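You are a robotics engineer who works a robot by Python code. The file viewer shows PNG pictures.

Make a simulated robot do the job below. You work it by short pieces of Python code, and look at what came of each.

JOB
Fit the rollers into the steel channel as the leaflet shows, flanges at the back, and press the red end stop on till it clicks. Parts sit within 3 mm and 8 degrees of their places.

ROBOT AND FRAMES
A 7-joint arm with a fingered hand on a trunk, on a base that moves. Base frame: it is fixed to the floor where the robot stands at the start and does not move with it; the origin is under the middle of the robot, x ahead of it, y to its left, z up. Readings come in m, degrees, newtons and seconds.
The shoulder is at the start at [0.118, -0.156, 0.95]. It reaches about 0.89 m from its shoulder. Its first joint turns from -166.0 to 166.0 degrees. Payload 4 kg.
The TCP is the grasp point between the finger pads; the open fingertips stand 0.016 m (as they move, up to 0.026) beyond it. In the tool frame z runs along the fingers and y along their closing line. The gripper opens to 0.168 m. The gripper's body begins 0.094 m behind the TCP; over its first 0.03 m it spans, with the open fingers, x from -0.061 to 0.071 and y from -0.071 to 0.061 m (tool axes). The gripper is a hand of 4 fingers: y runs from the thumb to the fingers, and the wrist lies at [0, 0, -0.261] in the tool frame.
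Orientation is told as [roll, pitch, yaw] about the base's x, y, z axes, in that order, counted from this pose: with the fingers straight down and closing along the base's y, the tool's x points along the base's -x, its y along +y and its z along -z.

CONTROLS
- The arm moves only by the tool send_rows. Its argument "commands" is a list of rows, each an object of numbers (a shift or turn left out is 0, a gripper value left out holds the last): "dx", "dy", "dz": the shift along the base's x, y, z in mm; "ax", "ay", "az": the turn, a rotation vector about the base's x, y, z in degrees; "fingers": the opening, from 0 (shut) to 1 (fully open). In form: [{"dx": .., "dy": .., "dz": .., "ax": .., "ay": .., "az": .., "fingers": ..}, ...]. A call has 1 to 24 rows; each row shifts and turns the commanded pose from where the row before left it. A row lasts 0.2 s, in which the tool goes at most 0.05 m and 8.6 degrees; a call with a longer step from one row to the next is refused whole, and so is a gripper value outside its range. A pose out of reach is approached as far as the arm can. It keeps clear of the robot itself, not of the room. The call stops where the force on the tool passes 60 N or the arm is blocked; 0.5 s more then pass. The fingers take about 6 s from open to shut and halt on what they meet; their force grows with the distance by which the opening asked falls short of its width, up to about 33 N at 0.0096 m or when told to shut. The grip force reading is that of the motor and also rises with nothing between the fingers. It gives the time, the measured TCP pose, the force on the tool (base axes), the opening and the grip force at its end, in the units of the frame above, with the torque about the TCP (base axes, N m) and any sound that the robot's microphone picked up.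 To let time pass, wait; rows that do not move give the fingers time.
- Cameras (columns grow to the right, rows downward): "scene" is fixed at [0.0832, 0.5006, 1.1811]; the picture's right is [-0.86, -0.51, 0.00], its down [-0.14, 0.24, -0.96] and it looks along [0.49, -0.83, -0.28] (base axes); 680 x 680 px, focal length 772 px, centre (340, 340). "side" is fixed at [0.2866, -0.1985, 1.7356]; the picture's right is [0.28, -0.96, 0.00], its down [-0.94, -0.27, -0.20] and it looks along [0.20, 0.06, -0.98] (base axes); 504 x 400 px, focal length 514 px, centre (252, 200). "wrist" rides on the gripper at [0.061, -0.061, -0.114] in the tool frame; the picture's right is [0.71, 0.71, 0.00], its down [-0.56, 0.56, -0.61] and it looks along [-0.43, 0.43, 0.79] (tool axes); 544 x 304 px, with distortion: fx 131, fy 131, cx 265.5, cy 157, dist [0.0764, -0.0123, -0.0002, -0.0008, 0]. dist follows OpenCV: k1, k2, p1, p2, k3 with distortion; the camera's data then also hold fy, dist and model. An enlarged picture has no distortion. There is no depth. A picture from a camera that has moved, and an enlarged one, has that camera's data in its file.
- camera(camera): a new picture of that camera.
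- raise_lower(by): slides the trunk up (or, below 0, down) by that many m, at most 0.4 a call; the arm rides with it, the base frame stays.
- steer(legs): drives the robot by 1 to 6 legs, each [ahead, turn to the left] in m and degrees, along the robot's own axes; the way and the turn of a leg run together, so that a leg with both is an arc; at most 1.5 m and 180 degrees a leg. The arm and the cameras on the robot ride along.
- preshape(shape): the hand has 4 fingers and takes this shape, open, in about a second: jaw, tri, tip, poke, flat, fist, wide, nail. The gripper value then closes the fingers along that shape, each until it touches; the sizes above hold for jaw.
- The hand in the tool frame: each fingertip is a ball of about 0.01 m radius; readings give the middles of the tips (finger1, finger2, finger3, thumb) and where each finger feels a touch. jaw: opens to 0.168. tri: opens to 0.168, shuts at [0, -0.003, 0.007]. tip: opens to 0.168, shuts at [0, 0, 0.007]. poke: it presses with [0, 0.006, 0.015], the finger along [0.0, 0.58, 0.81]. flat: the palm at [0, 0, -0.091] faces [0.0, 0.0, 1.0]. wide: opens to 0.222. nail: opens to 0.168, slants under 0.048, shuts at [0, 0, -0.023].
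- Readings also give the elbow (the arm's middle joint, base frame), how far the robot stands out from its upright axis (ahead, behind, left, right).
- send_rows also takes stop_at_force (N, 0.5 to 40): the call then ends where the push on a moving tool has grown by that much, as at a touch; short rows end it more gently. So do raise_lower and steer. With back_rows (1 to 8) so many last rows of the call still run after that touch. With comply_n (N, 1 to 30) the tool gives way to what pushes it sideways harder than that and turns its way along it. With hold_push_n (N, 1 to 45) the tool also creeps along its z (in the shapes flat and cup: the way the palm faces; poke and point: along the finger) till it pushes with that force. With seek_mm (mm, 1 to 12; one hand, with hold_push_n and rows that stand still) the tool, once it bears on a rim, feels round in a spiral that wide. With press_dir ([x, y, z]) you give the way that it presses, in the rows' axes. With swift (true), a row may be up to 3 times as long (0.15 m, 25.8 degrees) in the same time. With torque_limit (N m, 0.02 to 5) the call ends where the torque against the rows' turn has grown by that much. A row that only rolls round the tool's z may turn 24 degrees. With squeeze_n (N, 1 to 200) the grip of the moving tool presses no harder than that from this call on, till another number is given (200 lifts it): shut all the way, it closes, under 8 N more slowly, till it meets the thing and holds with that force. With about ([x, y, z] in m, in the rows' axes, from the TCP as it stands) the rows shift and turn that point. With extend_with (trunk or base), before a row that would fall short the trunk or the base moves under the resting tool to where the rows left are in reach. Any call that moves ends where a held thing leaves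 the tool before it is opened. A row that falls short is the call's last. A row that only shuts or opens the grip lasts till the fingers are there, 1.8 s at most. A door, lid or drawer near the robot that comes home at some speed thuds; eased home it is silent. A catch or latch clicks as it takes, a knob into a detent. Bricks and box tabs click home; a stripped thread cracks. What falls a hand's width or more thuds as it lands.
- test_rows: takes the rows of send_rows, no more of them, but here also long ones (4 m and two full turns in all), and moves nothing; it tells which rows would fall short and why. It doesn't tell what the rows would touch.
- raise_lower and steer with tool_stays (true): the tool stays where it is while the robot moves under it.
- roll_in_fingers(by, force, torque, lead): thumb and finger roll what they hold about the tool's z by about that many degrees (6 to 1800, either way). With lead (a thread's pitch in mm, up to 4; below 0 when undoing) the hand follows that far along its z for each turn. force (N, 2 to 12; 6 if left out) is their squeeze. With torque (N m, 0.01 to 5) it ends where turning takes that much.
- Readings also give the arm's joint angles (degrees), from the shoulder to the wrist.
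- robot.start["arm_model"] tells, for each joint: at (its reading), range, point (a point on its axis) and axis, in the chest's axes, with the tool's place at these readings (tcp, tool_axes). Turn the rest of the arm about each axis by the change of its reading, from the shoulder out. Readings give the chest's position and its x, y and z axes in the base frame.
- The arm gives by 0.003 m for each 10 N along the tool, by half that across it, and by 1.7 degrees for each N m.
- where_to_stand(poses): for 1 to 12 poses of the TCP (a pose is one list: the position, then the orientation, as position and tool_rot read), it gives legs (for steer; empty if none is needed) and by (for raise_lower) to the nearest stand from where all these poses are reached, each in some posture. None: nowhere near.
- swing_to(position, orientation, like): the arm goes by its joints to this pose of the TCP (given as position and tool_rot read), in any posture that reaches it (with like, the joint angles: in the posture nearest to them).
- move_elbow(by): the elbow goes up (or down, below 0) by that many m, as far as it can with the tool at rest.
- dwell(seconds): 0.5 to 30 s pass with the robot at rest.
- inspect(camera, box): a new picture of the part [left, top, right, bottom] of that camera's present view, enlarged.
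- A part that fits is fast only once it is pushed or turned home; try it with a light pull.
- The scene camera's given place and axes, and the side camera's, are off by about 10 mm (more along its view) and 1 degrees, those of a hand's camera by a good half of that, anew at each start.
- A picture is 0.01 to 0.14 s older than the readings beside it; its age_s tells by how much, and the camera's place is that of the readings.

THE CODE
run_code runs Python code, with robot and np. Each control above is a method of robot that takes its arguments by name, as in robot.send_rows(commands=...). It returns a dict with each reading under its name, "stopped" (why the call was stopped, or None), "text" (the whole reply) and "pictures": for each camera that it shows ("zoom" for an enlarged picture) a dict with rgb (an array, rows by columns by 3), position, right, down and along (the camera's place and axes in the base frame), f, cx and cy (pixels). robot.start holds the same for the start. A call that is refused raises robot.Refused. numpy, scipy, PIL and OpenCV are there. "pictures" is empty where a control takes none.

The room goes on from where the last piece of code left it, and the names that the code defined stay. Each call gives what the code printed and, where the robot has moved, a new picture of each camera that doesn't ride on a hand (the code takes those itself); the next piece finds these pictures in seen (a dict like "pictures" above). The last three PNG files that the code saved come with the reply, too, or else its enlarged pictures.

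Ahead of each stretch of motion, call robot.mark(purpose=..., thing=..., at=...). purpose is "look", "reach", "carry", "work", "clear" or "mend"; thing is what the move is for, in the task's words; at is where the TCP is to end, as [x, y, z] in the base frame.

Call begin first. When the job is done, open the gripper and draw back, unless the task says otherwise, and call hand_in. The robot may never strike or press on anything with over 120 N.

Request:
begin()

```text
The code runs in /workdir/runs/start0.
time: 0.0
position: [0.3349, -0.3631, 1.0695]
tool_rot: [-0.1, 0.0, 0.0]
contact_force: [-1.0, 0.3, -0.4]
moment: [-0.02, 0.02, -0.05]
opening: 0.1679
grasp_force: 0.0
shape: jaw
fingertips: [[0.0931, -0.0003, 0.0069], [-0.0003, 0.0938, 0.0069], [-0.0932, 0.0005, 0.0072], [0.0, -0.0936, 0.0068]]
joint angles: [69.5, -21.7, -4.5, 94.5, -16.6, 90.0, -121.2]
elbow: [0.132, -0.1669, 1.2943]
trunk travel left (down, up): [-0.514, 0.076]
robot x, y, heading: [-0.0018, -0.0006, 0.0]
stands out: [0.439, 0.255, 0.267, 0.467]
chest position: [0.0012, 0.0008, 1.0302]
chest axes: [[1.0, 0.0, 0.0], [0.0, 1.0, 0.0001], [0.0, -0.0001, 1.0]]
at 0 s; pictures: scene, side
```

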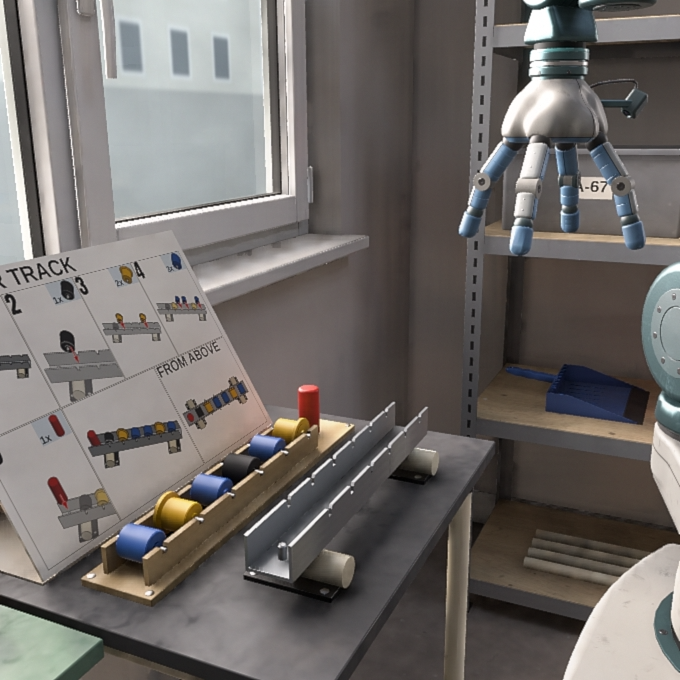

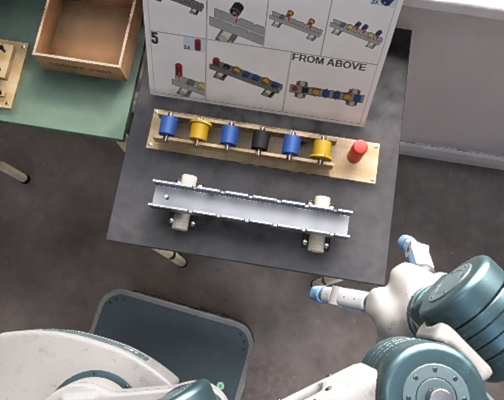

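```python
from PIL import Image
import json
def sv(p,name):
    Image.fromarray(p['rgb']).save(name)
print(robot.start.keys())
print(robot.start['arm_model'])
r=robot.inspect(camera='scene',box=[0,220,280,600]); sv(r['pictures']['zoom'],'a.png'); print(r['text'])
r=robot.inspect(camera='side',box=[140,0,400,130]); sv(r['pictures']['zoom'],'b.png')
r=robot.inspect(camera='side',box=[135,90,395,270]); sv(r['pictures']['zoom'],'c.png')
print({k:(v if k!='rgb' else v.shape) for k,v in r['pictures']['zoom'].items()})
```

```text
dict_keys(['stopped', 'text', 'time', 'position', 'tool_rot', 'contact_force', 'moment', 'opening', 'grasp_force', 'shape', 'fingertips', 'joint angles', 'elbow', 'trunk travel left (down, up)', 'robot x, y, heading', 'stands out', 'chest position', 'chest axes', 'pictures', 'arm_model'])
{'at': [69.53, -21.72, -4.52, 94.53, -16.61, 89.99, -121.2], 'range': [[-164.0, 164.0], [-135.0, 135.0], [-84.0, 118.0], [2.0, 147.0], [-84.0, 84.0], [-115.0, 115.0], [-172.0, 172.0]], 'point': [[0.06, 0.0001, -0.1597], [0.1181, -0.1555, -0.0797], [0.1181, -0.1554, 0.0001], [0.1282, -0.1667, 0.2644], [0.2703, -0.3234, 0.3003], [0.3344, -0.3622, 0.3003], [0.3344, -0.3622, 0.2303]], 'axis': [[0.0, -0.0001, -1.0], [0.0, -0.0001, -1.0], [0.7409, 0.6716, -0.0001], [0.7409, 0.6716, -0.0001], [-0.0001, 0.0, -1.0], [0.5179, 0.8554, 0.0], [0.0001, -0.0001, -1.0]], 'slides': [False, False, False, False, False, False, False], 'tcp': [0.3344, -0.3622, 0.0395], 'tool_axes': [[-1.0, 0.0, -0.0001], [0.0, 1.0, -0.0001], [0.0001, -0.0001, -1.0]]}
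1.79 times; it has an f, cx and cy of its own
{'position': array([ 0.2866, -0.1985,  1.7356]), 'right': array([ 0.2792, -0.9602,  0.    ]), 'down': array([-0.94  , -0.2733, -0.2042]), 'along': array([ 0.1961,  0.057 , -0.9789]), 'f': 997.2, 'cx': 226.8, 'cy': 238.8, 'age_s': 0.038, 'rgb': (400, 504, 3)}
at 0 s; pictures: a.png, b.png, c.png
```

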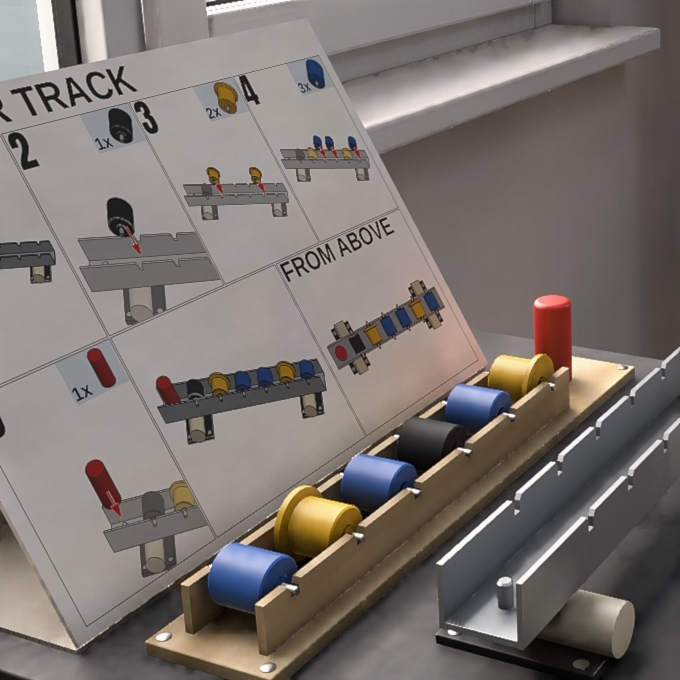

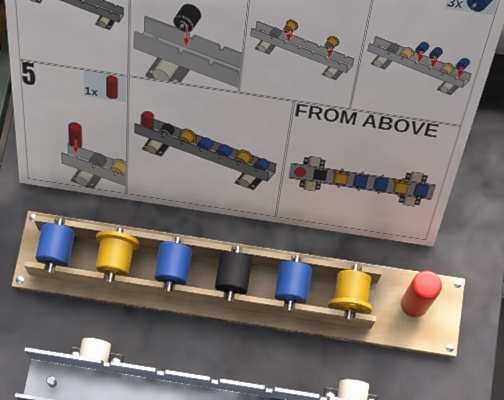

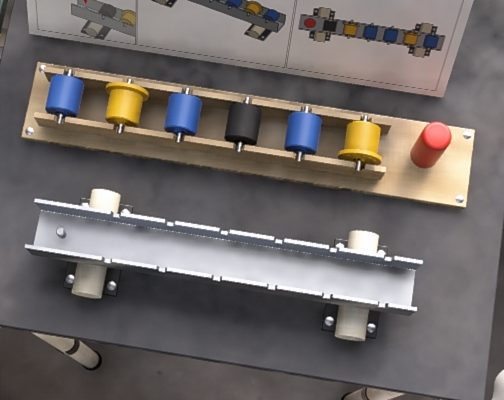

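```python
def zoom(cam,box,name=None):
    r=robot.inspect(camera=cam,box=box); p=r['pictures']['zoom']
    if name: sv(p,name)
    return p
zoom('scene',[170,345,270,445],'a.png')
zoom('scene',[80,390,195,490],'b.png')
zoom('side',[280,55,375,125],'c.png')
```

```text
at 0 s; pictures: a.png, b.png, c.png
```

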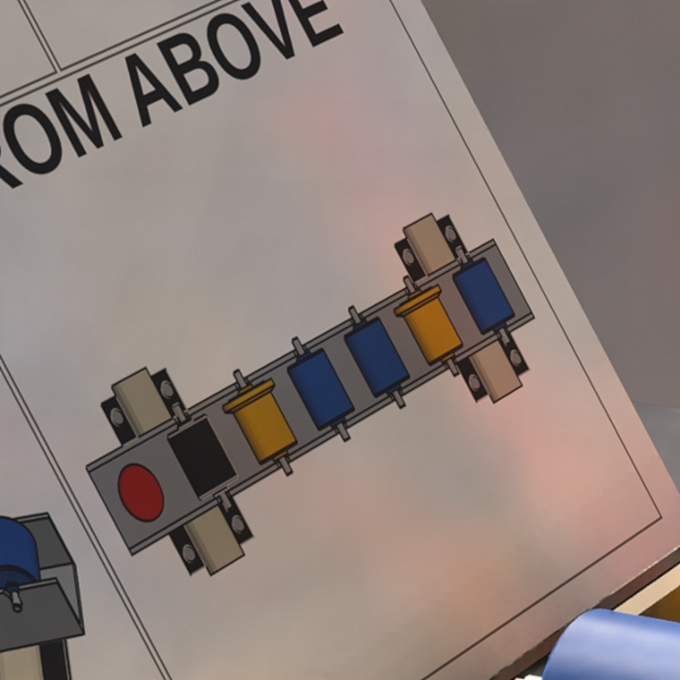

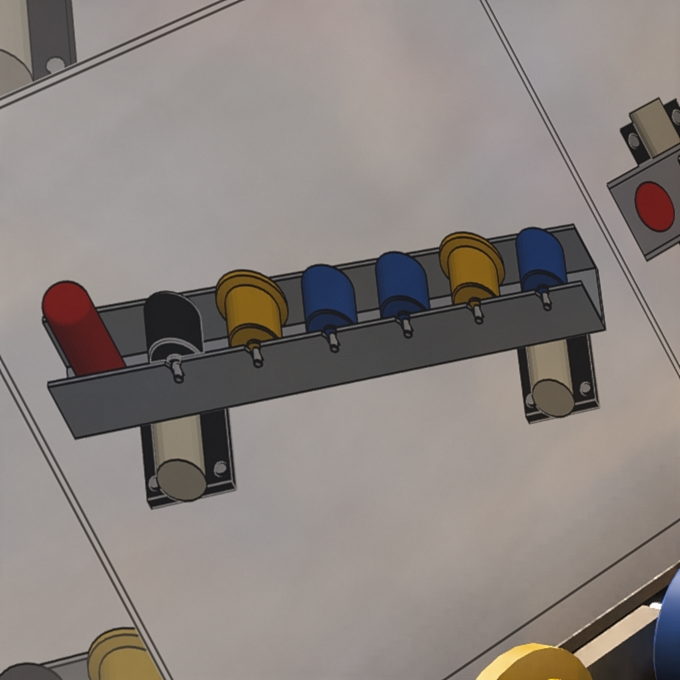

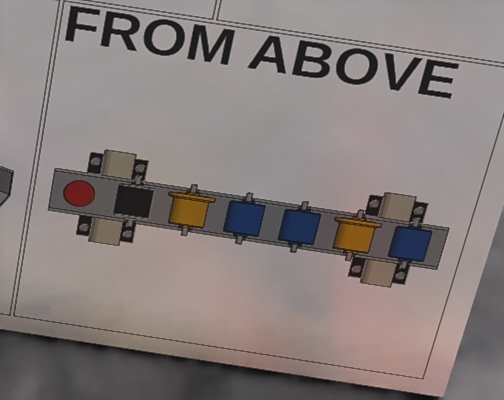

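```python
zoom('scene',[0,265,130,415],'a.png')
zoom('scene',[95,240,215,360],'b.png')
zoom('side',[140,0,280,105],'c.png')
```

```text
at 0 s; pictures: a.png, b.png, c.png
```

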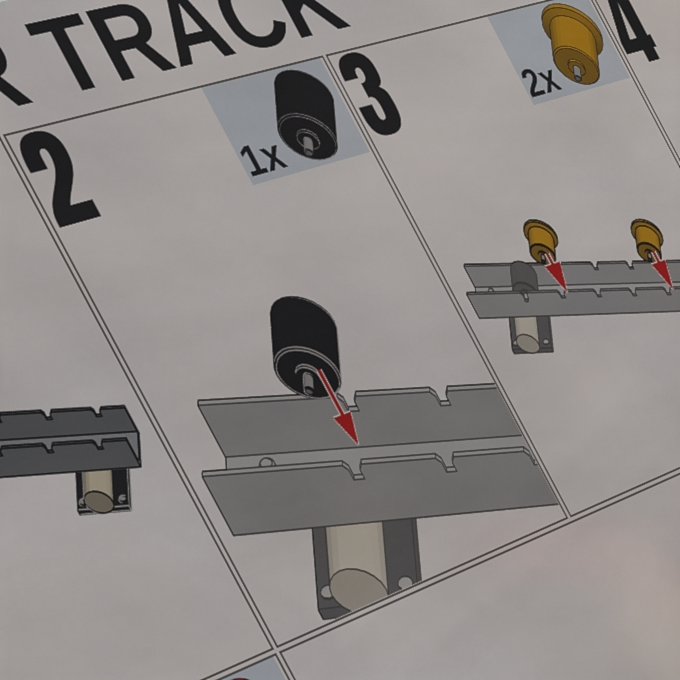

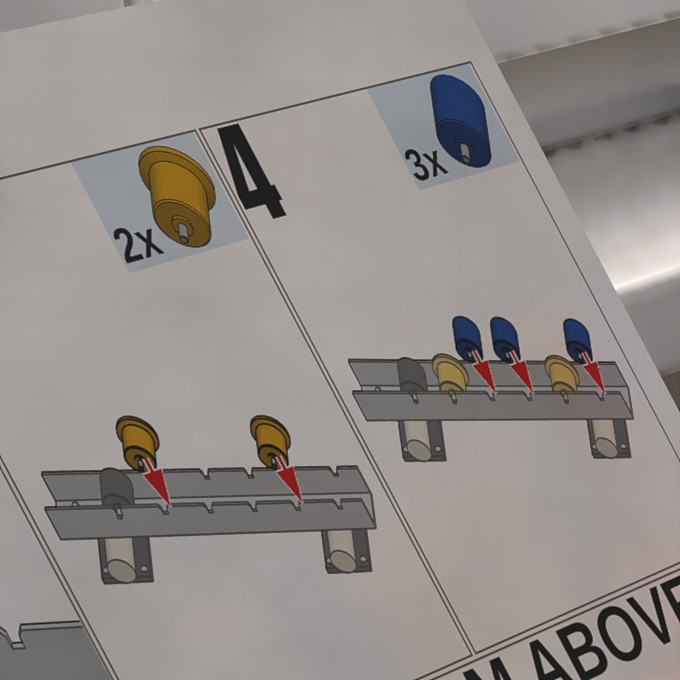

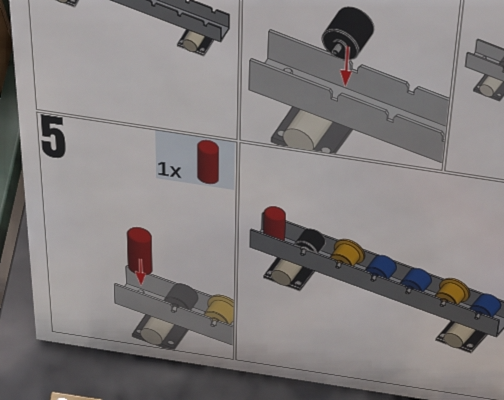

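```python
Z={}
Z['s_ch1']=zoom('side',[140,165,224,232],'a.png')
Z['s_ch2']=zoom('side',[210,175,294,242],'b.png')
Z['s_ch3']=zoom('side',[280,188,364,255],'c.png')
for k in Z: print(k,{kk:(v if kk!='rgb' else v.shape) for kk,v in Z[k].items()})
```

```text
s_ch1 {'position': array([ 0.2866, -0.1985,  1.7356]), 'right': array([ 0.2792, -0.9602,  0.    ]), 'down': array([-0.94  , -0.2733, -0.2042]), 'along': array([ 0.1961,  0.057 , -0.9789]), 'f': 3071.2, 'cx': 669.9, 'cy': 209.0, 'age_s': 0.038, 'rgb': (400, 504, 3)}
s_ch2 {'position': array([ 0.2866, -0.1985,  1.7356]), 'right': array([ 0.2792, -0.9602,  0.    ]), 'down': array([-0.94  , -0.2733, -0.2042]), 'along': array([ 0.1961,  0.057 , -0.9789]), 'f': 3071.2, 'cx': 252.0, 'cy': 149.3, 'age_s': 0.038, 'rgb': (400, 504, 3)}
s_ch3 {'position': array([ 0.2866, -0.1985,  1.7356]), 'right': array([ 0.2792, -0.9602,  0.    ]), 'down': array([-0.94  , -0.2733, -0.2042]), 'along': array([ 0.1961,  0.057 , -0.9789]), 'f': 3071.2, 'cx': -165.9, 'cy': 71.6, 'age_s': 0.038, 'rgb': (400, 504, 3)}
at 0 s; pictures: a.png, b.png, c.png
```

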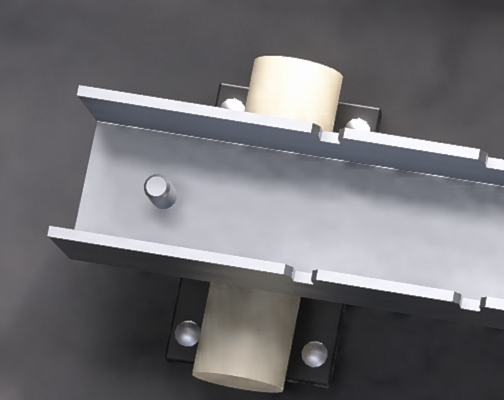

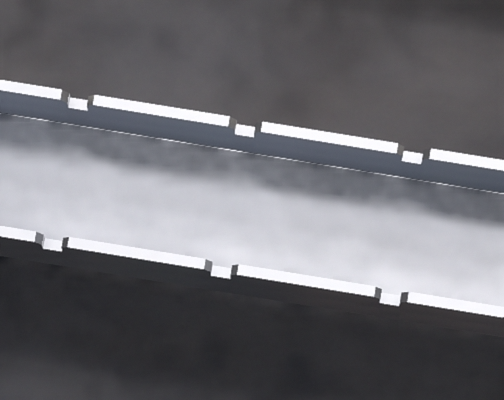

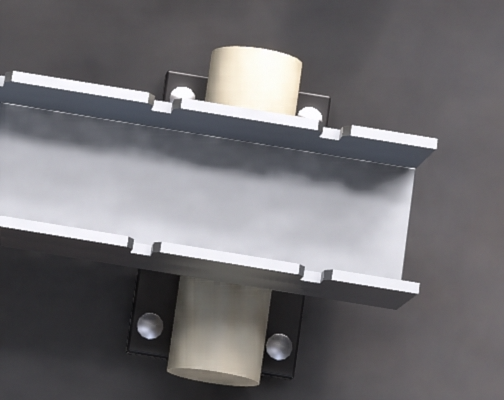

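```python
Z['c_ch1']=zoom('scene',[235,485,360,610],'a.png')
Z['c_ch2']=zoom('scene',[280,425,393,538],'b.png')
Z['c_ch3']=zoom('scene',[335,385,448,498],'c.png')
for k in Z: print(k,{kk:(v if kk!='rgb' else v.shape) for kk,v in Z[k].items() if kk in('f','cx','cy')})
```

```text
s_ch1 {'f': 3071.2, 'cx': 669.9, 'cy': 209.0}
s_ch2 {'f': 3071.2, 'cx': 252.0, 'cy': 149.3}
s_ch3 {'f': 3071.2, 'cx': -165.9, 'cy': 71.6}
c_ch1 {'f': 4200.7, 'cx': 571.2, 'cy': -788.8}
c_ch2 {'f': 4646.8, 'cx': 361.1, 'cy': -511.5}
c_ch3 {'f': 4646.8, 'cx': 30.1, 'cy': -270.8}
at 0 s; pictures: a.png, b.png, c.png
```

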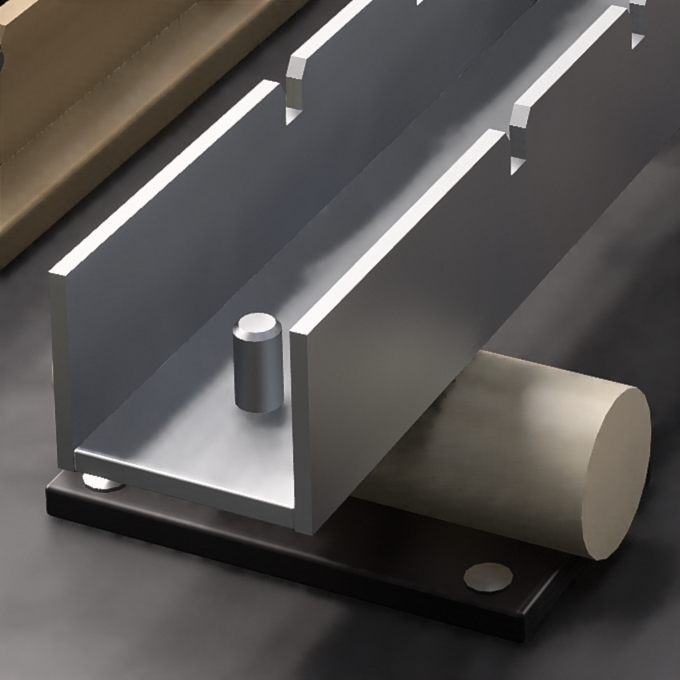

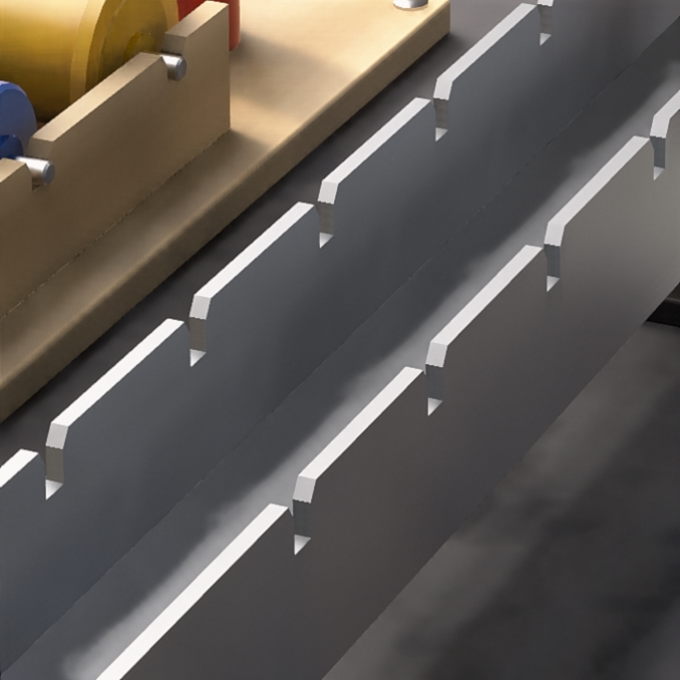

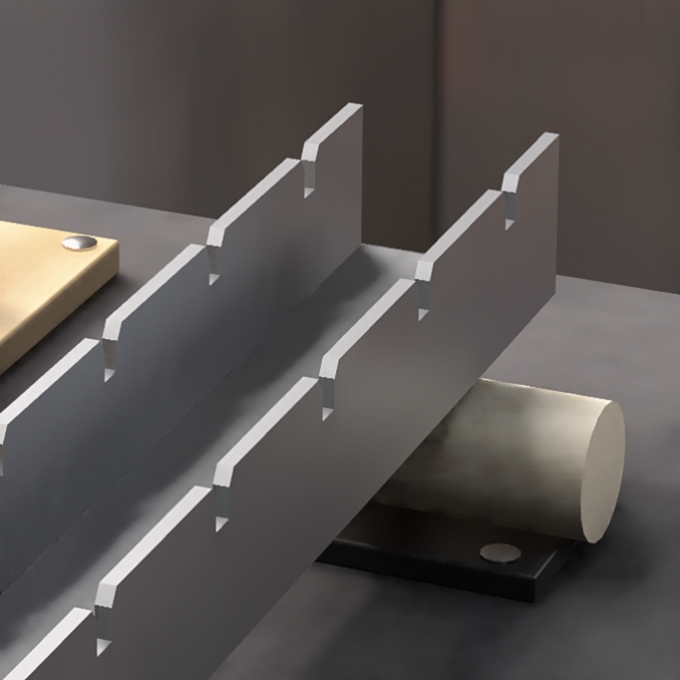

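```python
Z['s_r1']=zoom('side',[140,98,224,165],'a.png')
Z['s_r2']=zoom('side',[218,108,302,175],'b.png')
Z['s_r3']=zoom('side',[300,122,384,189],'c.png')
```

```text
at 0 s; pictures: a.png, b.png, c.png
```

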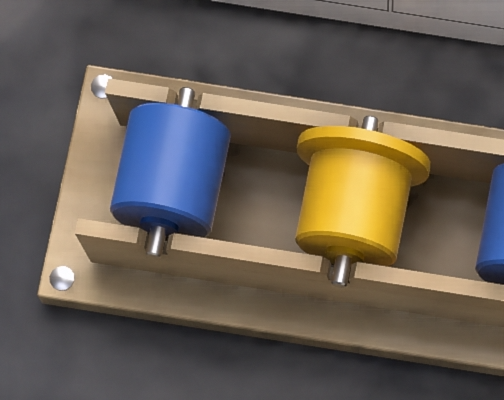

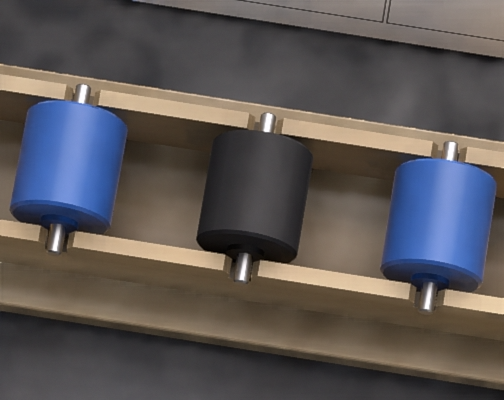

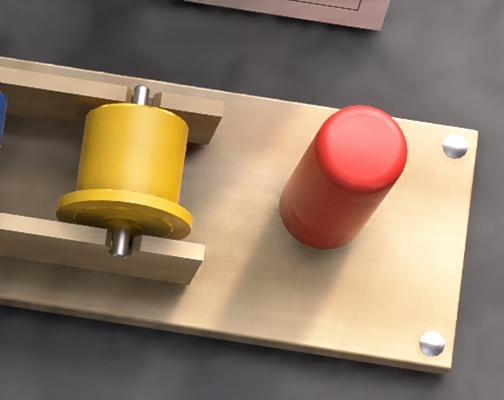

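```python
Z['c_r1']=zoom('scene',[75,480,210,615],'a.png')
Z['c_r2']=zoom('scene',[175,425,288,538],'b.png')
Z['c_r3']=zoom('scene',[245,370,358,483],'c.png')
```

```text
at 0 s; pictures: a.png, b.png, c.png
```

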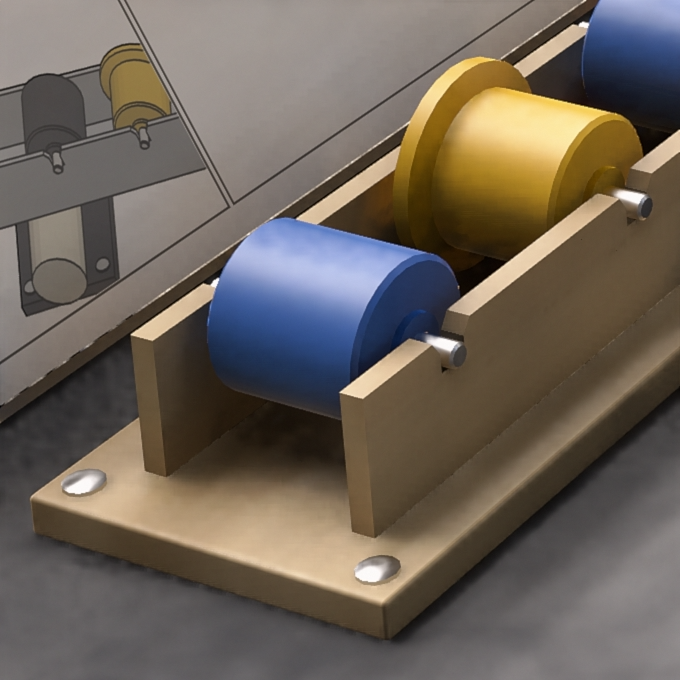

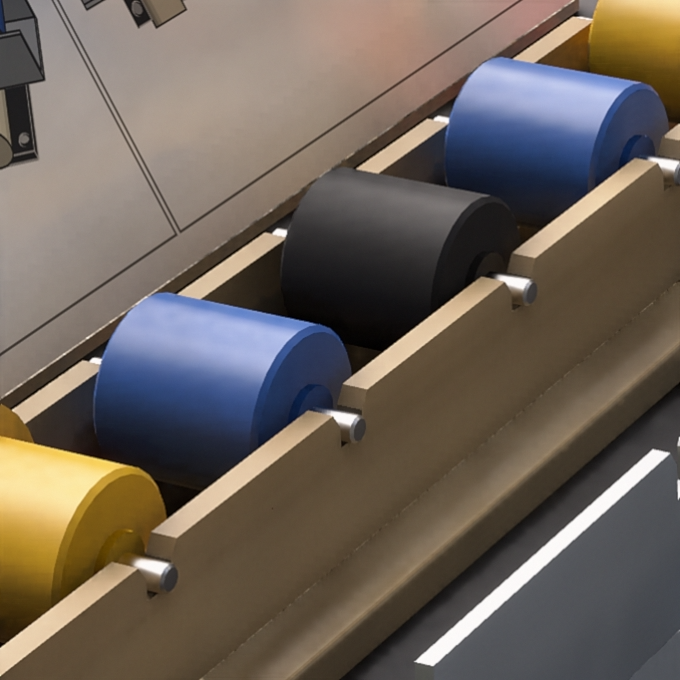

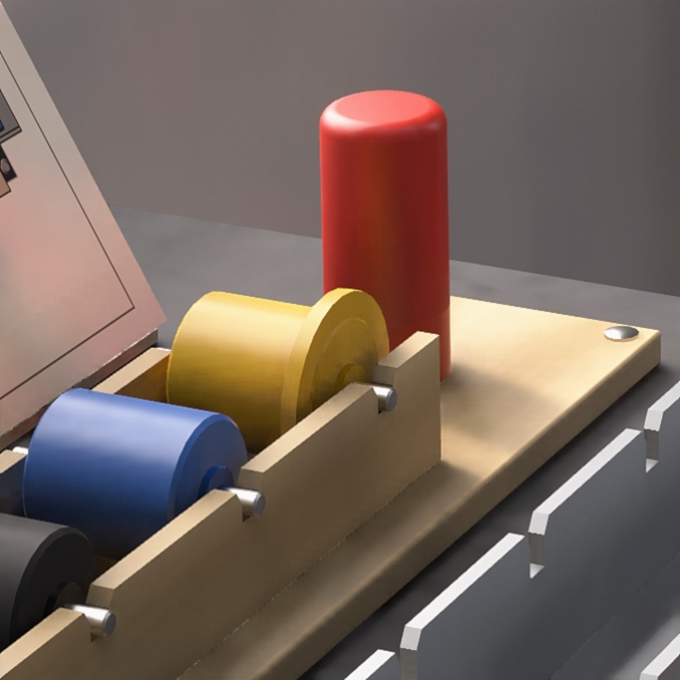

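```python
Z['c_h']=zoom('scene',[450,80,660,290],'a.png')
Z['s_h']=zoom('side',[300,220,450,340],'b.png')
r=robot.camera(camera='wrist'); W0=r['pictures']['wrist']; sv(W0,'c.png'); print({kk:(v if kk!='rgb' else v.shape) for kk,v in W0.items()})
```

```text
{'position': array([ 0.2728, -0.4231,  1.1836]), 'right': array([-7.085e-01,  7.057e-01,  2.000e-04]), 'down': array([0.5567, 0.5587, 0.6148]), 'along': array([ 0.4337,  0.4358, -0.7887]), 'f': 131.0, 'cx': 265.5, 'cy': 157.0, 'fy': 131.0, 'dist': array([ 0.0764, -0.0123, -0.0002, -0.0008,  0.    ]), 'model': 'radial', 'age_s': 0.046, 'rgb': (304, 544, 3)}
at 0 s; pictures: a.png, b.png, c.png
```

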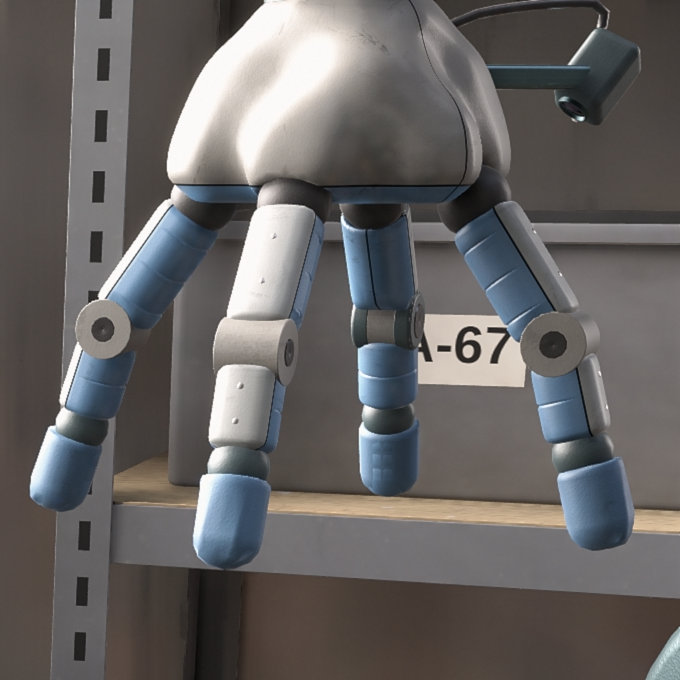

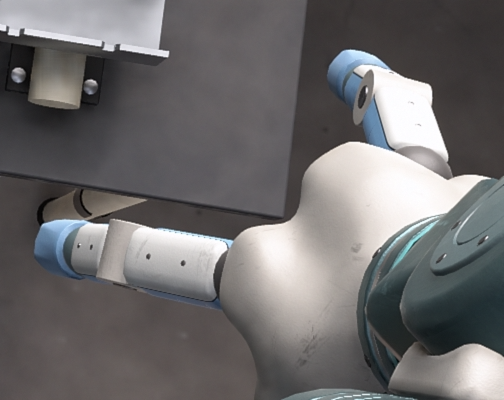

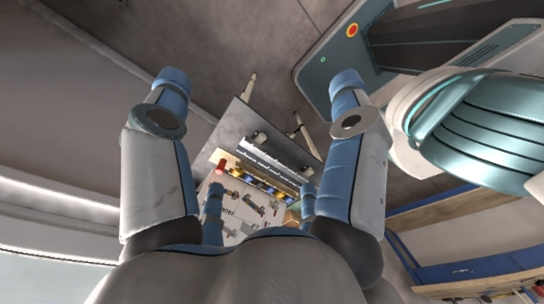

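```python
from scipy.optimize import least_squares
from scipy.spatial.transform import Rotation as Rot
import cv2
def camR(p): 
    R=np.array([p['right'],p['down'],p['along']]); U,S,Vt=np.linalg.svd(R); return U@Vt
def proj(p,X,c=np.zeros(6)):
    R=Rot.from_rotvec(c[3:6]).as_matrix()@camR(p)
    q=(np.atleast_2d(X)-(p['position']+camR(p).T@c[:3]))@R.T
    return np.c_[p['f']*q[:,0]/q[:,2]+p['cx'],p['f']*q[:,1]/q[:,2]+p['cy']]
def ray(p,uv,c=np.zeros(6)):
    R=Rot.from_rotvec(c[3:6]).as_matrix()@camR(p)
    d=R.T@np.array([(uv[0]-p['cx'])/p['f'],(uv[1]-p['cy'])/p['f'],1]); return p['position']+camR(p).T@c[:3],d/np.linalg.norm(d)
def tri(rays):
    A=np.zeros((3,3));b=np.zeros(3)
    for o,d in rays:
        M=np.eye(3)-np.outer(d,d);A+=M;b+=M@o
    X=np.linalg.solve(A,b); return X,[np.linalg.norm(np.cross(X-o,d)) for o,d in rays]
R0=np.diag([-1.,1,-1])
def toolR(rpy): return Rot.from_euler('xyz',rpy,degrees=True).as_matrix()@R0
def tipsW(r): return np.array(r['position'])+np.array(r['fingertips'])@toolR(r['tool_rot']).T
np.set_printoptions(precision=4,suppress=True,linewidth=150)
pairs={'bl':(('s_ch1',(79.5,86)),('c_ch1',(49,271))),'fl':(('s_ch1',(48,237)),('c_ch1',(307,336))),'pin':(('s_ch1',(156,185)),('c_ch1',(257,323))),
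'br':(('s_ch3',(437.5,139)),('c_ch3',(351,102))),'fr':(('s_ch3',(419,293)),('c_ch3',(559,134))),
'floor':(('s_ch1',(97,121)),('c_ch1',(75,449))),
'scr1':(('s_ch1',(187,333)),('c_ch1',(488,575))),'scr2':(('s_ch3',(150,326)),('c_ch3',(500,551))),
'rs1':(('s_r1',(62,278)),('c_r1',(378,568))),'rs2':(('s_r1',(102,86)),('c_r1',(84,481))),'rs3':(('s_r3',(432,343)),('c_r3',(621,332))),
'rfl':(('s_r1',(76,234)),('c_r1',(364,399))),'rfr':(('s_r3',(203,260)),('c_r3',(439,335))),
'ax1':(('s_r1',(155,252)),('c_r1',(459,355))),'ax4':(('s_r2',(242,279)),('c_r2',(530,292))),'ax6':(('s_r3',(119,253)),('c_r3',(391,399))),
'red':(('s_r3',(362,146)),('c_r3',(384,106))),'leaf':(('s_r3',(379,29)),('c_r3',(166,321)))}
for k,v in pairs.items():
    X,e=tri([ray(Z[a],uv) for a,uv in v]); print(k,X,np.array(e))
T=tipsW(robot.start); print(T); print(proj(Z['c_h'],T)); print(proj(Z['s_h'],T))
```

```text
bl [0.4528 0.0347 0.8391] [0.0001 0.0001]
fl [0.4068 0.0294 0.8386] [0.0005 0.0005]
pin [0.4329 0.0069 0.8216] [0.0003 0.0003]
br [ 0.4943 -0.3255  0.8362] [0.0031 0.0031]
fr [ 0.4485 -0.3312  0.8359] [0.0025 0.0025]
floor [0.4495 0.034  0.808 ] [0.0001 0.0001]
scr1 [ 0.3976 -0.0074  0.7785] [0.0003 0.0003]
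scr2 [ 0.4266 -0.2611  0.776 ] [0.0017 0.0017]
rs1 [0.5272 0.0767 0.7814] [0.0009 0.0009]
rs2 [0.5927 0.0843 0.7817] [0.0018 0.0018]
rs3 [ 0.5778 -0.3543  0.7774] [0.004 0.004]
rfl [0.5354 0.0692 0.8082] [0.0011 0.0011]
rfr [ 0.5759 -0.2745  0.8052] [0.0034 0.0034]
ax1 [0.5375 0.0443 0.8034] [0.0017 0.0017]
ax4 [ 0.5584 -0.1325  0.8017] [0.0027 0.0027]
ax6 [ 0.5719 -0.2489  0.8009] [0.0036 0.0036]
red [ 0.6127 -0.3096  0.8396] [0.0042 0.0042]
leaf [ 0.6768 -0.3137  0.7744] [0.0048 0.0048]
[[ 0.2418 -0.3634  1.0626]
 [ 0.3352 -0.2693  1.0624]
 [ 0.4281 -0.3626  1.0623]
 [ 0.3349 -0.4567  1.0629]]
[[556.8595 498.7416]
 [190.0318 514.5122]
 [ 27.5407 462.8261]
 [352.0379 449.7666]]
[[232.3793 534.5444]
 [ 52.4829 220.1122]
 [340.8405  58.1817]
 [528.1818 359.961 ]]
at 0 s; pictures: none, as the robot has not moved
```

```python
Z['c_h1']=zoom('scene',[440,165,553,278],'a.png')
Z['c_h2']=zoom('scene',[545,165,658,278],'b.png')
Z['s_h1']=zoom('side',[300,222,430,322],'c.png')
```

```text
at 0 s; pictures: a.png, b.png, c.png
```

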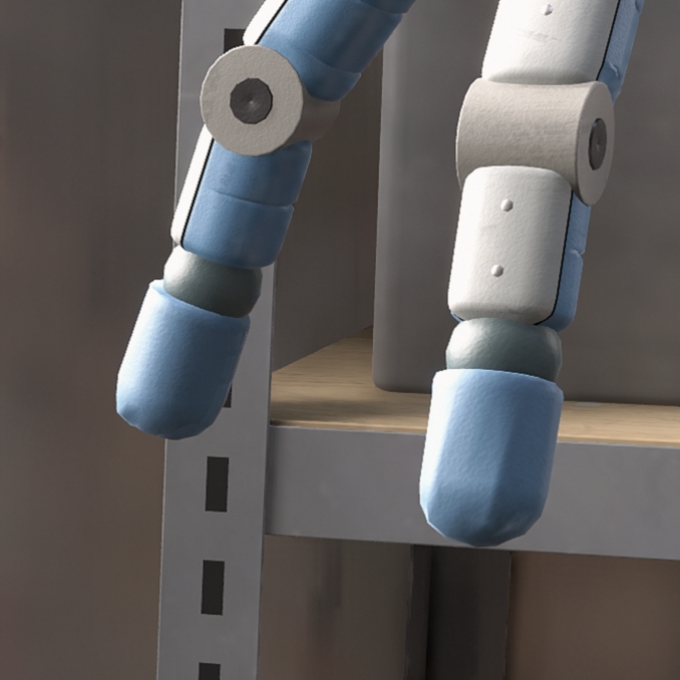

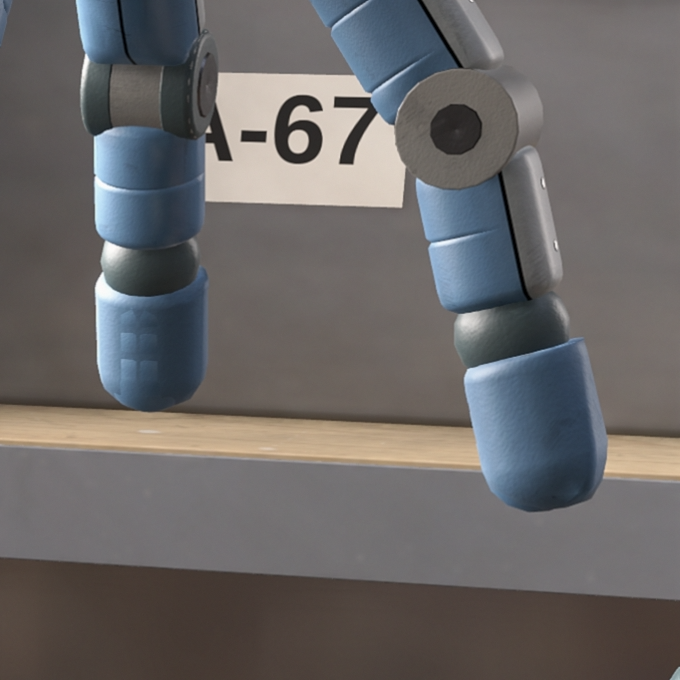

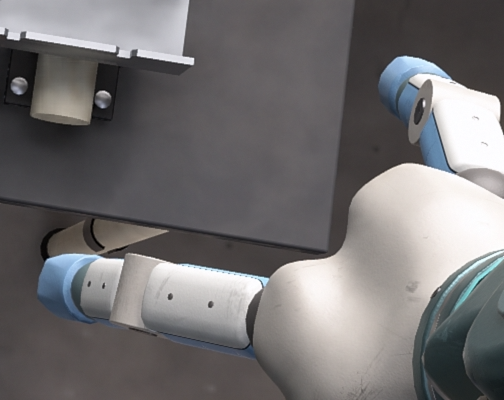

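```python
# parameters
P0=dict(x0=.433,y0=.007,zt=.838,th=np.radians(6.5),L0=.025,L1=.338,wo=.0235,wi=.0205,s1=.048,pitch=.052,dep=.009,hp=.017,hf=.031,
        rx=.565,ry=.047,rz=.803,rth=np.radians(6.7),rp=.0594,al=.028)
names=list(P0)
def chP(P,u,v,z): 
    th=P['th']; return np.array([P['x0']+u*np.sin(th)+v*np.cos(th),P['y0']-u*np.cos(th)+v*np.sin(th),P['zt']+z])
def rkP(P,u,v,z):
    th=P['rth']; return np.array([P['rx']+u*np.sin(th)+v*np.cos(th),P['ry']-u*np.cos(th)+v*np.sin(th),P['rz']+z])
def slot(i,s): return lambda P: chP(P,P['s1']+(i-1)*P['pitch'],s*(P['wo']+P['wi'])/2,-P['dep'])
obs=[]
def add(pic,uv,fn,sig=1.2): obs.append((pic,np.array(uv,float),fn,sig))
for pic,uv,e,w,s in [('s_ch1',(79.5,86),0,'wo',1),('s_ch1',(78,96),0,'wi',1),('s_ch1',(49.5,227),0,'wi',-1),('s_ch1',(48,237),0,'wo',-1),
 ('c_ch1',(49,271),0,'wo',1),('c_ch1',(65,275),0,'wi',1),('c_ch1',(290,332),0,'wi',-1),('c_ch1',(307,336),0,'wo',-1),
 ('s_ch3',(437.5,139),1,'wo',1),('s_ch3',(436,149),1,'wi',1),('s_ch3',(420,283),1,'wi',-1),('s_ch3',(419,293),1,'wo',-1),
 ('c_ch3',(351,102),1,'wo',1),('c_ch3',(363,104),1,'wi',1),('c_ch3',(547,132),1,'wi',-1),('c_ch3',(559,134),1,'wo',-1)]:
    add(pic,uv,(lambda P,e=e,w=w,s=s: chP(P,P['L1'] if e else -P['L0'],s*P[w],0)))
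for pic,uv,i,s in [('s_ch1',(330,137),1,1),('s_ch1',(303,277),1,-1),('s_ch2',(78,103.5),2,1),('s_ch2',(245,130),3,1),('s_ch2',(412,157.5),4,1),('s_ch2',(53,244),2,-1),('s_ch2',(221,271),3,-1),('s_ch2',(390,298),4,-1),
 ('s_ch3',(162,107),5,1),('s_ch3',(331,133.5),6,1),('s_ch3',(142.5,248),5,-1),('s_ch3',(313,276),6,-1)]: add(pic,uv,slot(i,s))
pinf=lambda P: chP(P,0,0,-P['hp'])
add('s_ch1',(156,185),pinf); add('c_ch1',(257,323),pinf)
ff=lambda P: chP(P,-P['L0'],P['wi'],-P['hf']); add('s_ch1',(97,121),ff); add('c_ch1',(75,449),ff)
ff2=lambda P: chP(P,P['L1'],P['wi'],-P['hf']); add('s_ch3',(415,168),ff2); add('c_ch3',(362,244),ff2)
T0=tipsW(robot.start)
for pic,uv,i in [('c_h1',(171,389),2),('c_h1',(483,489),1),('c_h2',(151,363),3),('c_h2',(541,456),0),('s_h1',(66,286),1),('s_h1',(409,86),2)]:
    add(pic,uv,(lambda P,i=i:T0[i]),4 if pic[0]=='c' else 2.5)
free=['scr1','scr2','rs1','rs2','rs3','rfl','rfr','ax1','ax4','ax6','red','leaf']
for k in free:
    X,e=tri([ray(Z[a],uv) for a,uv in pairs[k]])
    for j in range(3): P0[k+'xyz'[j]]=X[j]
    for a,uv in pairs[k]: add(a,uv,(lambda P,k=k:np.array([P[k+c] for c in 'xyz'])),2.5)
def solve(verbose=True):
    global P,CS,CC
    names=list(P0)
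    def res(x):
        P=dict(zip(names,x[12:])); out=[]
        for pic,uv,fn,sig in obs:
            c=x[:6] if pic[0]=='s' else x[6:12]
            out+=list((proj(Z[pic],fn(P),c)[0]-uv)/sig)
        pr=np.array([.008,.008,.015,.015,.015,.015])
        out+=list(x[:6]/pr)+list(x[6:12]/pr)
        out+=[(P['scr1z']-P['scr2z'])/2e-4,(P['rs1z']-P['rs2z'])/2e-4,(P['rs1z']-P['rs3z'])/2e-4,(P['rflz']-P['rfrz'])/2e-4,(P['ax1z']-P['ax6z'])/2e-4,(P['ax1z']-P['ax4z'])/2e-4]
        out+=[(P[k]-P0[k])/.1 for k in names]
        return np.array(out)
    s=least_squares(res,np.r_[np.zeros(12),[P0[k] for k in names]],x_scale=.001)
    P=dict(zip(names,s.x[12:])); CS=s.x[:6]; CC=s.x[6:12]
    sd=np.sqrt(np.diag(np.linalg.inv(s.jac.T@s.jac)))
    print('cost',s.cost,len(s.fun)); print(CS,CC)
    if verbose:
        for k,d in zip(names,sd[12:]): print(k,round(P[k],4),'+-',round(d,4),end='; ')
        print()
        for i,o in enumerate(obs):
            if np.abs(s.fun[2*i:2*i+2]).max()>1.2: print(o[0],o[1],s.fun[2*i:2*i+2]*o[3])
solve()
```

```text
cost 11.811446769892694 201
[-0.0017 -0.0051  0.0157 -0.0051 -0.0036 -0.0135] [-0.0012 -0.0089  0.0089 -0.001   0.0103 -0.0028]
x0 0.4439 +- 0.0016; y0 0.0044 +- 0.0018; zt 0.8472 +- 0.0013; th 0.1072 +- 0.0039; L0 0.0246 +- 0.0003; L1 0.3281 +- 0.0015; wo 0.0228 +- 0.0001; wi 0.0199 +- 0.0001; s1 0.0495 +- 0.0004; pitch 0.0498 +- 0.0002; dep 0.0082 +- 0.0008; hp 0.0168 +- 0.0003; hf 0.031 +- 0.0003; rx 0.565 +- 0.1; ry 0.047 +- 0.1; rz 0.803 +- 0.1; rth 0.1169 +- 0.1; rp 0.0594 +- 0.1; al 0.028 +- 0.1; scr1x 0.4093 +- 0.0017; scr1y -0.0093 +- 0.0018; scr1z 0.7878 +- 0.0016; scr2x 0.4359 +- 0.0012; scr2y -0.2562 +- 0.0015; scr2z 0.7878 +- 0.0016; rs1x 0.5388 +- 0.0022; rs1y 0.0725 +- 0.0022; rs1z 0.7889 +- 0.0018; rs2x 0.6039 +- 0.0025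; rs2y 0.0799 +- 0.0024; rs2z 0.7889 +- 0.0018; rs3x 0.5842 +- 0.0017; rs3y -0.3483 +- 0.0019; rs3z 0.7889 +- 0.0018; rflx 0.5466 +- 0.0022; rfly 0.0651 +- 0.0022; rflz 0.8159 +- 0.0017; rfrx 0.5828 +- 0.0017; rfry -0.2706 +- 0.0017; rfrz 0.8159 +- 0.0017; ax1x 0.5481 +- 0.0021; ax1y 0.0406 +- 0.0021; ax1z 0.8114 +- 0.0016; ax4x 0.5668 +- 0.0018; ax4y -0.1323 +- 0.0017; ax4z 0.8114 +- 0.0016; ax6x 0.579 +- 0.0017; ax6y -0.2458 +- 0.0017; ax6z 0.8114 +- 0.0016; redx 0.6185 +- 0.0018; redy -0.3051 +- 0.0017; redz 0.8499 +- 0.0017; leafx 0.6826 +- 0.0023; leafy -0.3098 +- 0.0022; leafz 0.785 +- 0.0021;
at 0 s; pictures: none, as the robot has not moved
```

```python
Z['c_l1']=zoom('scene',[170,345,270,445]);Z['s_l1']=zoom('side',[280,55,375,125]);Z['c_l2']=zoom('scene',[95,240,215,360])
def T2(a,b): return tri([ray(Z[a[0]],a[1],CS),ray(Z[b[0]],b[1],CC)])
th=P['th']; U=np.array([np.sin(th),-np.cos(th),0]); V=np.array([np.cos(th),np.sin(th),0])
O=np.array([P['x0'],P['y0'],0])
def uvz(X): X=np.array(X)-O; return np.array([X@U,X@V,X[...,2]]).T
for a,b in [(('s_l1',(423,377)),('c_l1',(661,517))),(('s_l1',(216,19)),('c_l2',(555,655)))]:
    X,e=T2(a,b); print(X,uvz(X),e)
for k in free: print(k,uvz([P[k+c] for c in 'xyz']))
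robot.mark(purpose='reach',thing='black roller',at=[0.592,-0.129,0.822])
r=robot.preshape(shape='tip'); print(r['text'])
```

```text
[ 0.6851 -0.301   0.7909] [0.3295 0.2071 0.7909] [np.float64(5.3038825428451734e-05), np.float64(5.303882542837229e-05)]
[ 0.73   -0.1996  0.9078] [0.2335 0.2626 0.9078] [np.float64(0.007968079791271211), np.float64(0.007968079791271175)]
scr1 [ 0.01   -0.0359  0.7878]
scr2 [ 0.2583 -0.0359  0.7878]
rs1 [-0.0575  0.1016  0.7889]
rs2 [-0.0579  0.1672  0.7889]
rs3 [0.3657 0.1017 0.7889]
rfl [-0.0494  0.1085  0.8159]
rfr [0.2884 0.1086 0.8159]
ax1 [-0.0248  0.1074  0.8114]
ax4 [0.1491 0.1075 0.8114]
ax6 [0.2633 0.1075 0.8114]
red [0.3264 0.1405 0.8499]
leaf [0.338  0.2036 0.785 ]
time: 0.9
position: [0.3349, -0.3631, 1.0695]
tool_rot: [-0.1, 0.0, 0.0]
contact_force: [0.5, -0.9, -0.3]
moment: [-0.01, 0.01, 0.0]
opening: 0.1679
grasp_force: 0.1
shape: tip
fingertips: [[0.1202, -0.0004, -0.009], [-0.0003, 0.0938, 0.0069], [-0.1199, 0.0004, -0.009], [0.0, -0.0936, 0.0068]]
joint angles: [69.5, -21.7, -4.5, 94.5, -16.6, 90.0, -121.2]
elbow: [0.132, -0.1669, 1.2943]
trunk travel left (down, up): [-0.514, 0.076]
robot x, y, heading: [-0.0018, -0.0006, 0.0]
stands out: [0.468, 0.255, 0.267, 0.467]
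chest position: [0.0012, 0.0008, 1.0302]
chest axes: [[1.0, 0.0, 0.0], [0.0, 1.0, 0.0001], [0.0, -0.0001, 1.0]]
at 1 s; pictures: scene, side, 029_zoom.png, 030_zoom.png, 031_zoom.png
```

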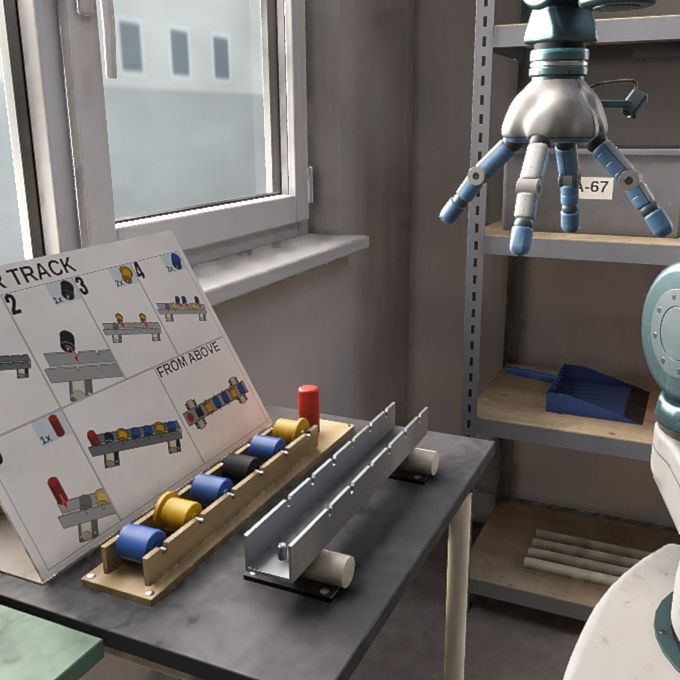

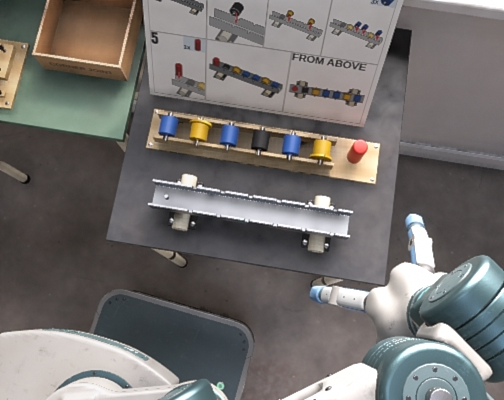

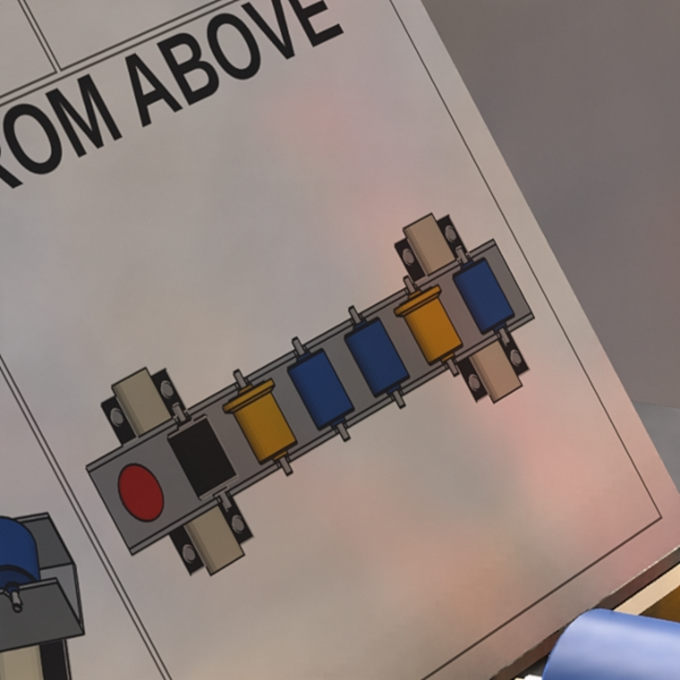

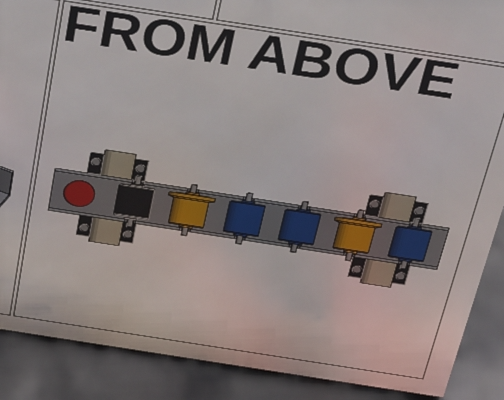

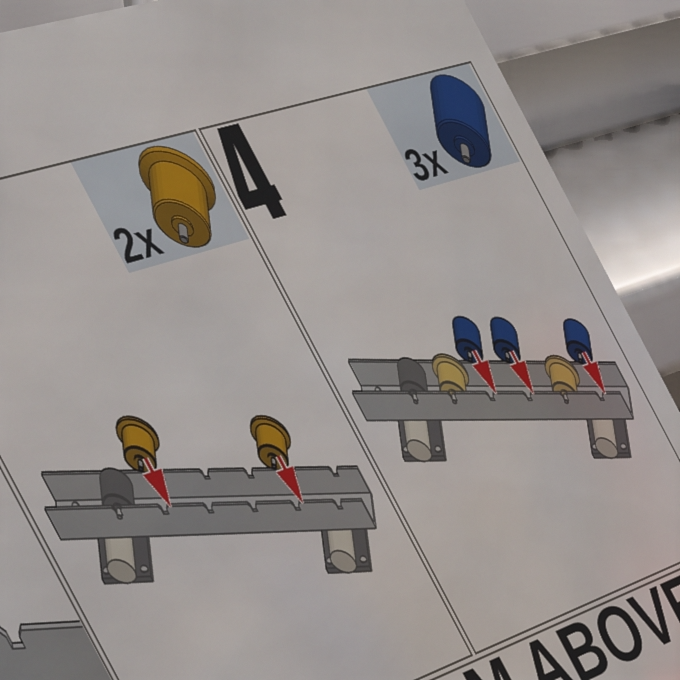

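```python
def onz(pic,uv,z):
    o,d=ray(Z[pic],uv,CS if pic[0]=='s' else CC); return uvz(o+d*(z-o[2])/d[2])
def W(u,v,z): return O+u*U+v*V+np.array([0,0,z])
print('rack wall corners')
for pic,uv in [('c_r1',(131,335)),('c_r1',(154,340)),('c_r1',(340,392)),('c_r1',(364,399)),('s_r1',(108,79)),('s_r1',(106,93)),('s_r1',(79,220)),('s_r1',(76,234)),('s_r3',(224,101)),('s_r3',(222,116)),('s_r3',(205,245)),('s_r3',(203,260))]:
    print(pic,onz(pic,uv,P['rflz']))
print('axles')
for pic,a,b in [('s_r1',(187,90),(155,252)),('s_r1',(371,118),(340,283)),('s_r2',(83,86),(56,250)),('s_r2',(269,115),(242,279)),('s_r2',(452,143),(426,308)),('s_r3',(142,88),(119,253))]:
    A,B=onz(pic,a,P['ax1z']),onz(pic,b,P['ax1z']); print(A,B,(A+B)/2,A-B)
def circ(u,v,z,R,n=72):
    a=np.linspace(0,2*np.pi,n); return np.array([W(u+R*np.cos(t),v,z+R*np.sin(t)) for t in a])
def overlay(pic,curves,name,crop=None,s=2,c=None):
    p=Z[pic]; im=cv2.resize(p['rgb'],None,fx=s,fy=s,interpolation=cv2.INTER_CUBIC)
    im=(255*(im/255.)**0.7).astype(np.uint8)
    for cu in curves:
        q=(proj(p,cu,(CS if pic[0]=='s' else CC) if c is None else c))*s
        cv2.polylines(im,[np.round(q*16).astype(np.int32)],False,(0,255,0),1,cv2.LINE_AA,4)
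    if crop: im=im[crop[1]*s:crop[3]*s,crop[0]*s:crop[2]*s]
    Image.fromarray(im).save(name)
def roller(u,v,z,hl=.016,R=.016):
    return [circ(u,v+s*dv,z,r) for s in(-1,1) for dv,r in[(hl,R-.002),(hl-.002,R),(.026,.0025),(.018,.006)]]
overlay('c_r1',roller(-.0248,.1335,P['ax1z']),'a.png',[180,190,500,440],3)
overlay('s_r1',roller(-.0248,.1335,P['ax1z']),'b.png',[80,70,450,300],3)
for a,b in [(('s_l1',(64,1)),('c_l1',(62,77)))]:
    X,e=T2(a,b); print(X,uvz(X),e)
```

```text
rack wall corners
c_r1 [-0.0497  0.1604  0.8159]
c_r1 [-0.0493  0.1554  0.8159]
c_r1 [-0.0493  0.1139  0.8159]
c_r1 [-0.0494  0.1086  0.8159]
s_r1 [-0.0496  0.16    0.8159]
s_r1 [-0.0493  0.1553  0.8159]
s_r1 [-0.0492  0.113   0.8159]
s_r1 [-0.0492  0.1084  0.8159]
s_r3 [0.2882 0.1602 0.8159]
s_r3 [0.2882 0.1553 0.8159]
s_r3 [0.2884 0.1133 0.8159]
s_r3 [0.2884 0.1085 0.8159]
axles
[-0.0255  0.162   0.8114] [-0.025   0.108   0.8114] [-0.0252  0.135   0.8114] [-0.0005  0.054   0.    ]
[0.0333 0.1622 0.8114] [0.0336 0.1074 0.8114] [0.0334 0.1348 0.8114] [-0.0003  0.0548  0.    ]
[0.0898 0.1621 0.8114] [0.0906 0.1079 0.8114] [0.0902 0.135  0.8114] [-0.0008  0.0542  0.    ]
[0.1488 0.1621 0.8114] [0.1489 0.108  0.8114] [0.1489 0.135  0.8114] [-0.0001  0.0541  0.    ]
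[0.2065 0.1622 0.8114] [0.2064 0.1079 0.8114] [0.2065 0.1351 0.8114] [0.0002 0.0543 0.    ]
[0.263  0.1619 0.8114] [0.2631 0.1079 0.8114] [0.2631 0.1349 0.8114] [-0.0001  0.054   0.    ]
[ 0.7124 -0.153   0.9232] [0.1853 0.2501 0.9232] [np.float64(0.010528974893009822), np.float64(0.01052897489300982)]
at 1 s; pictures: a.png, b.png
```

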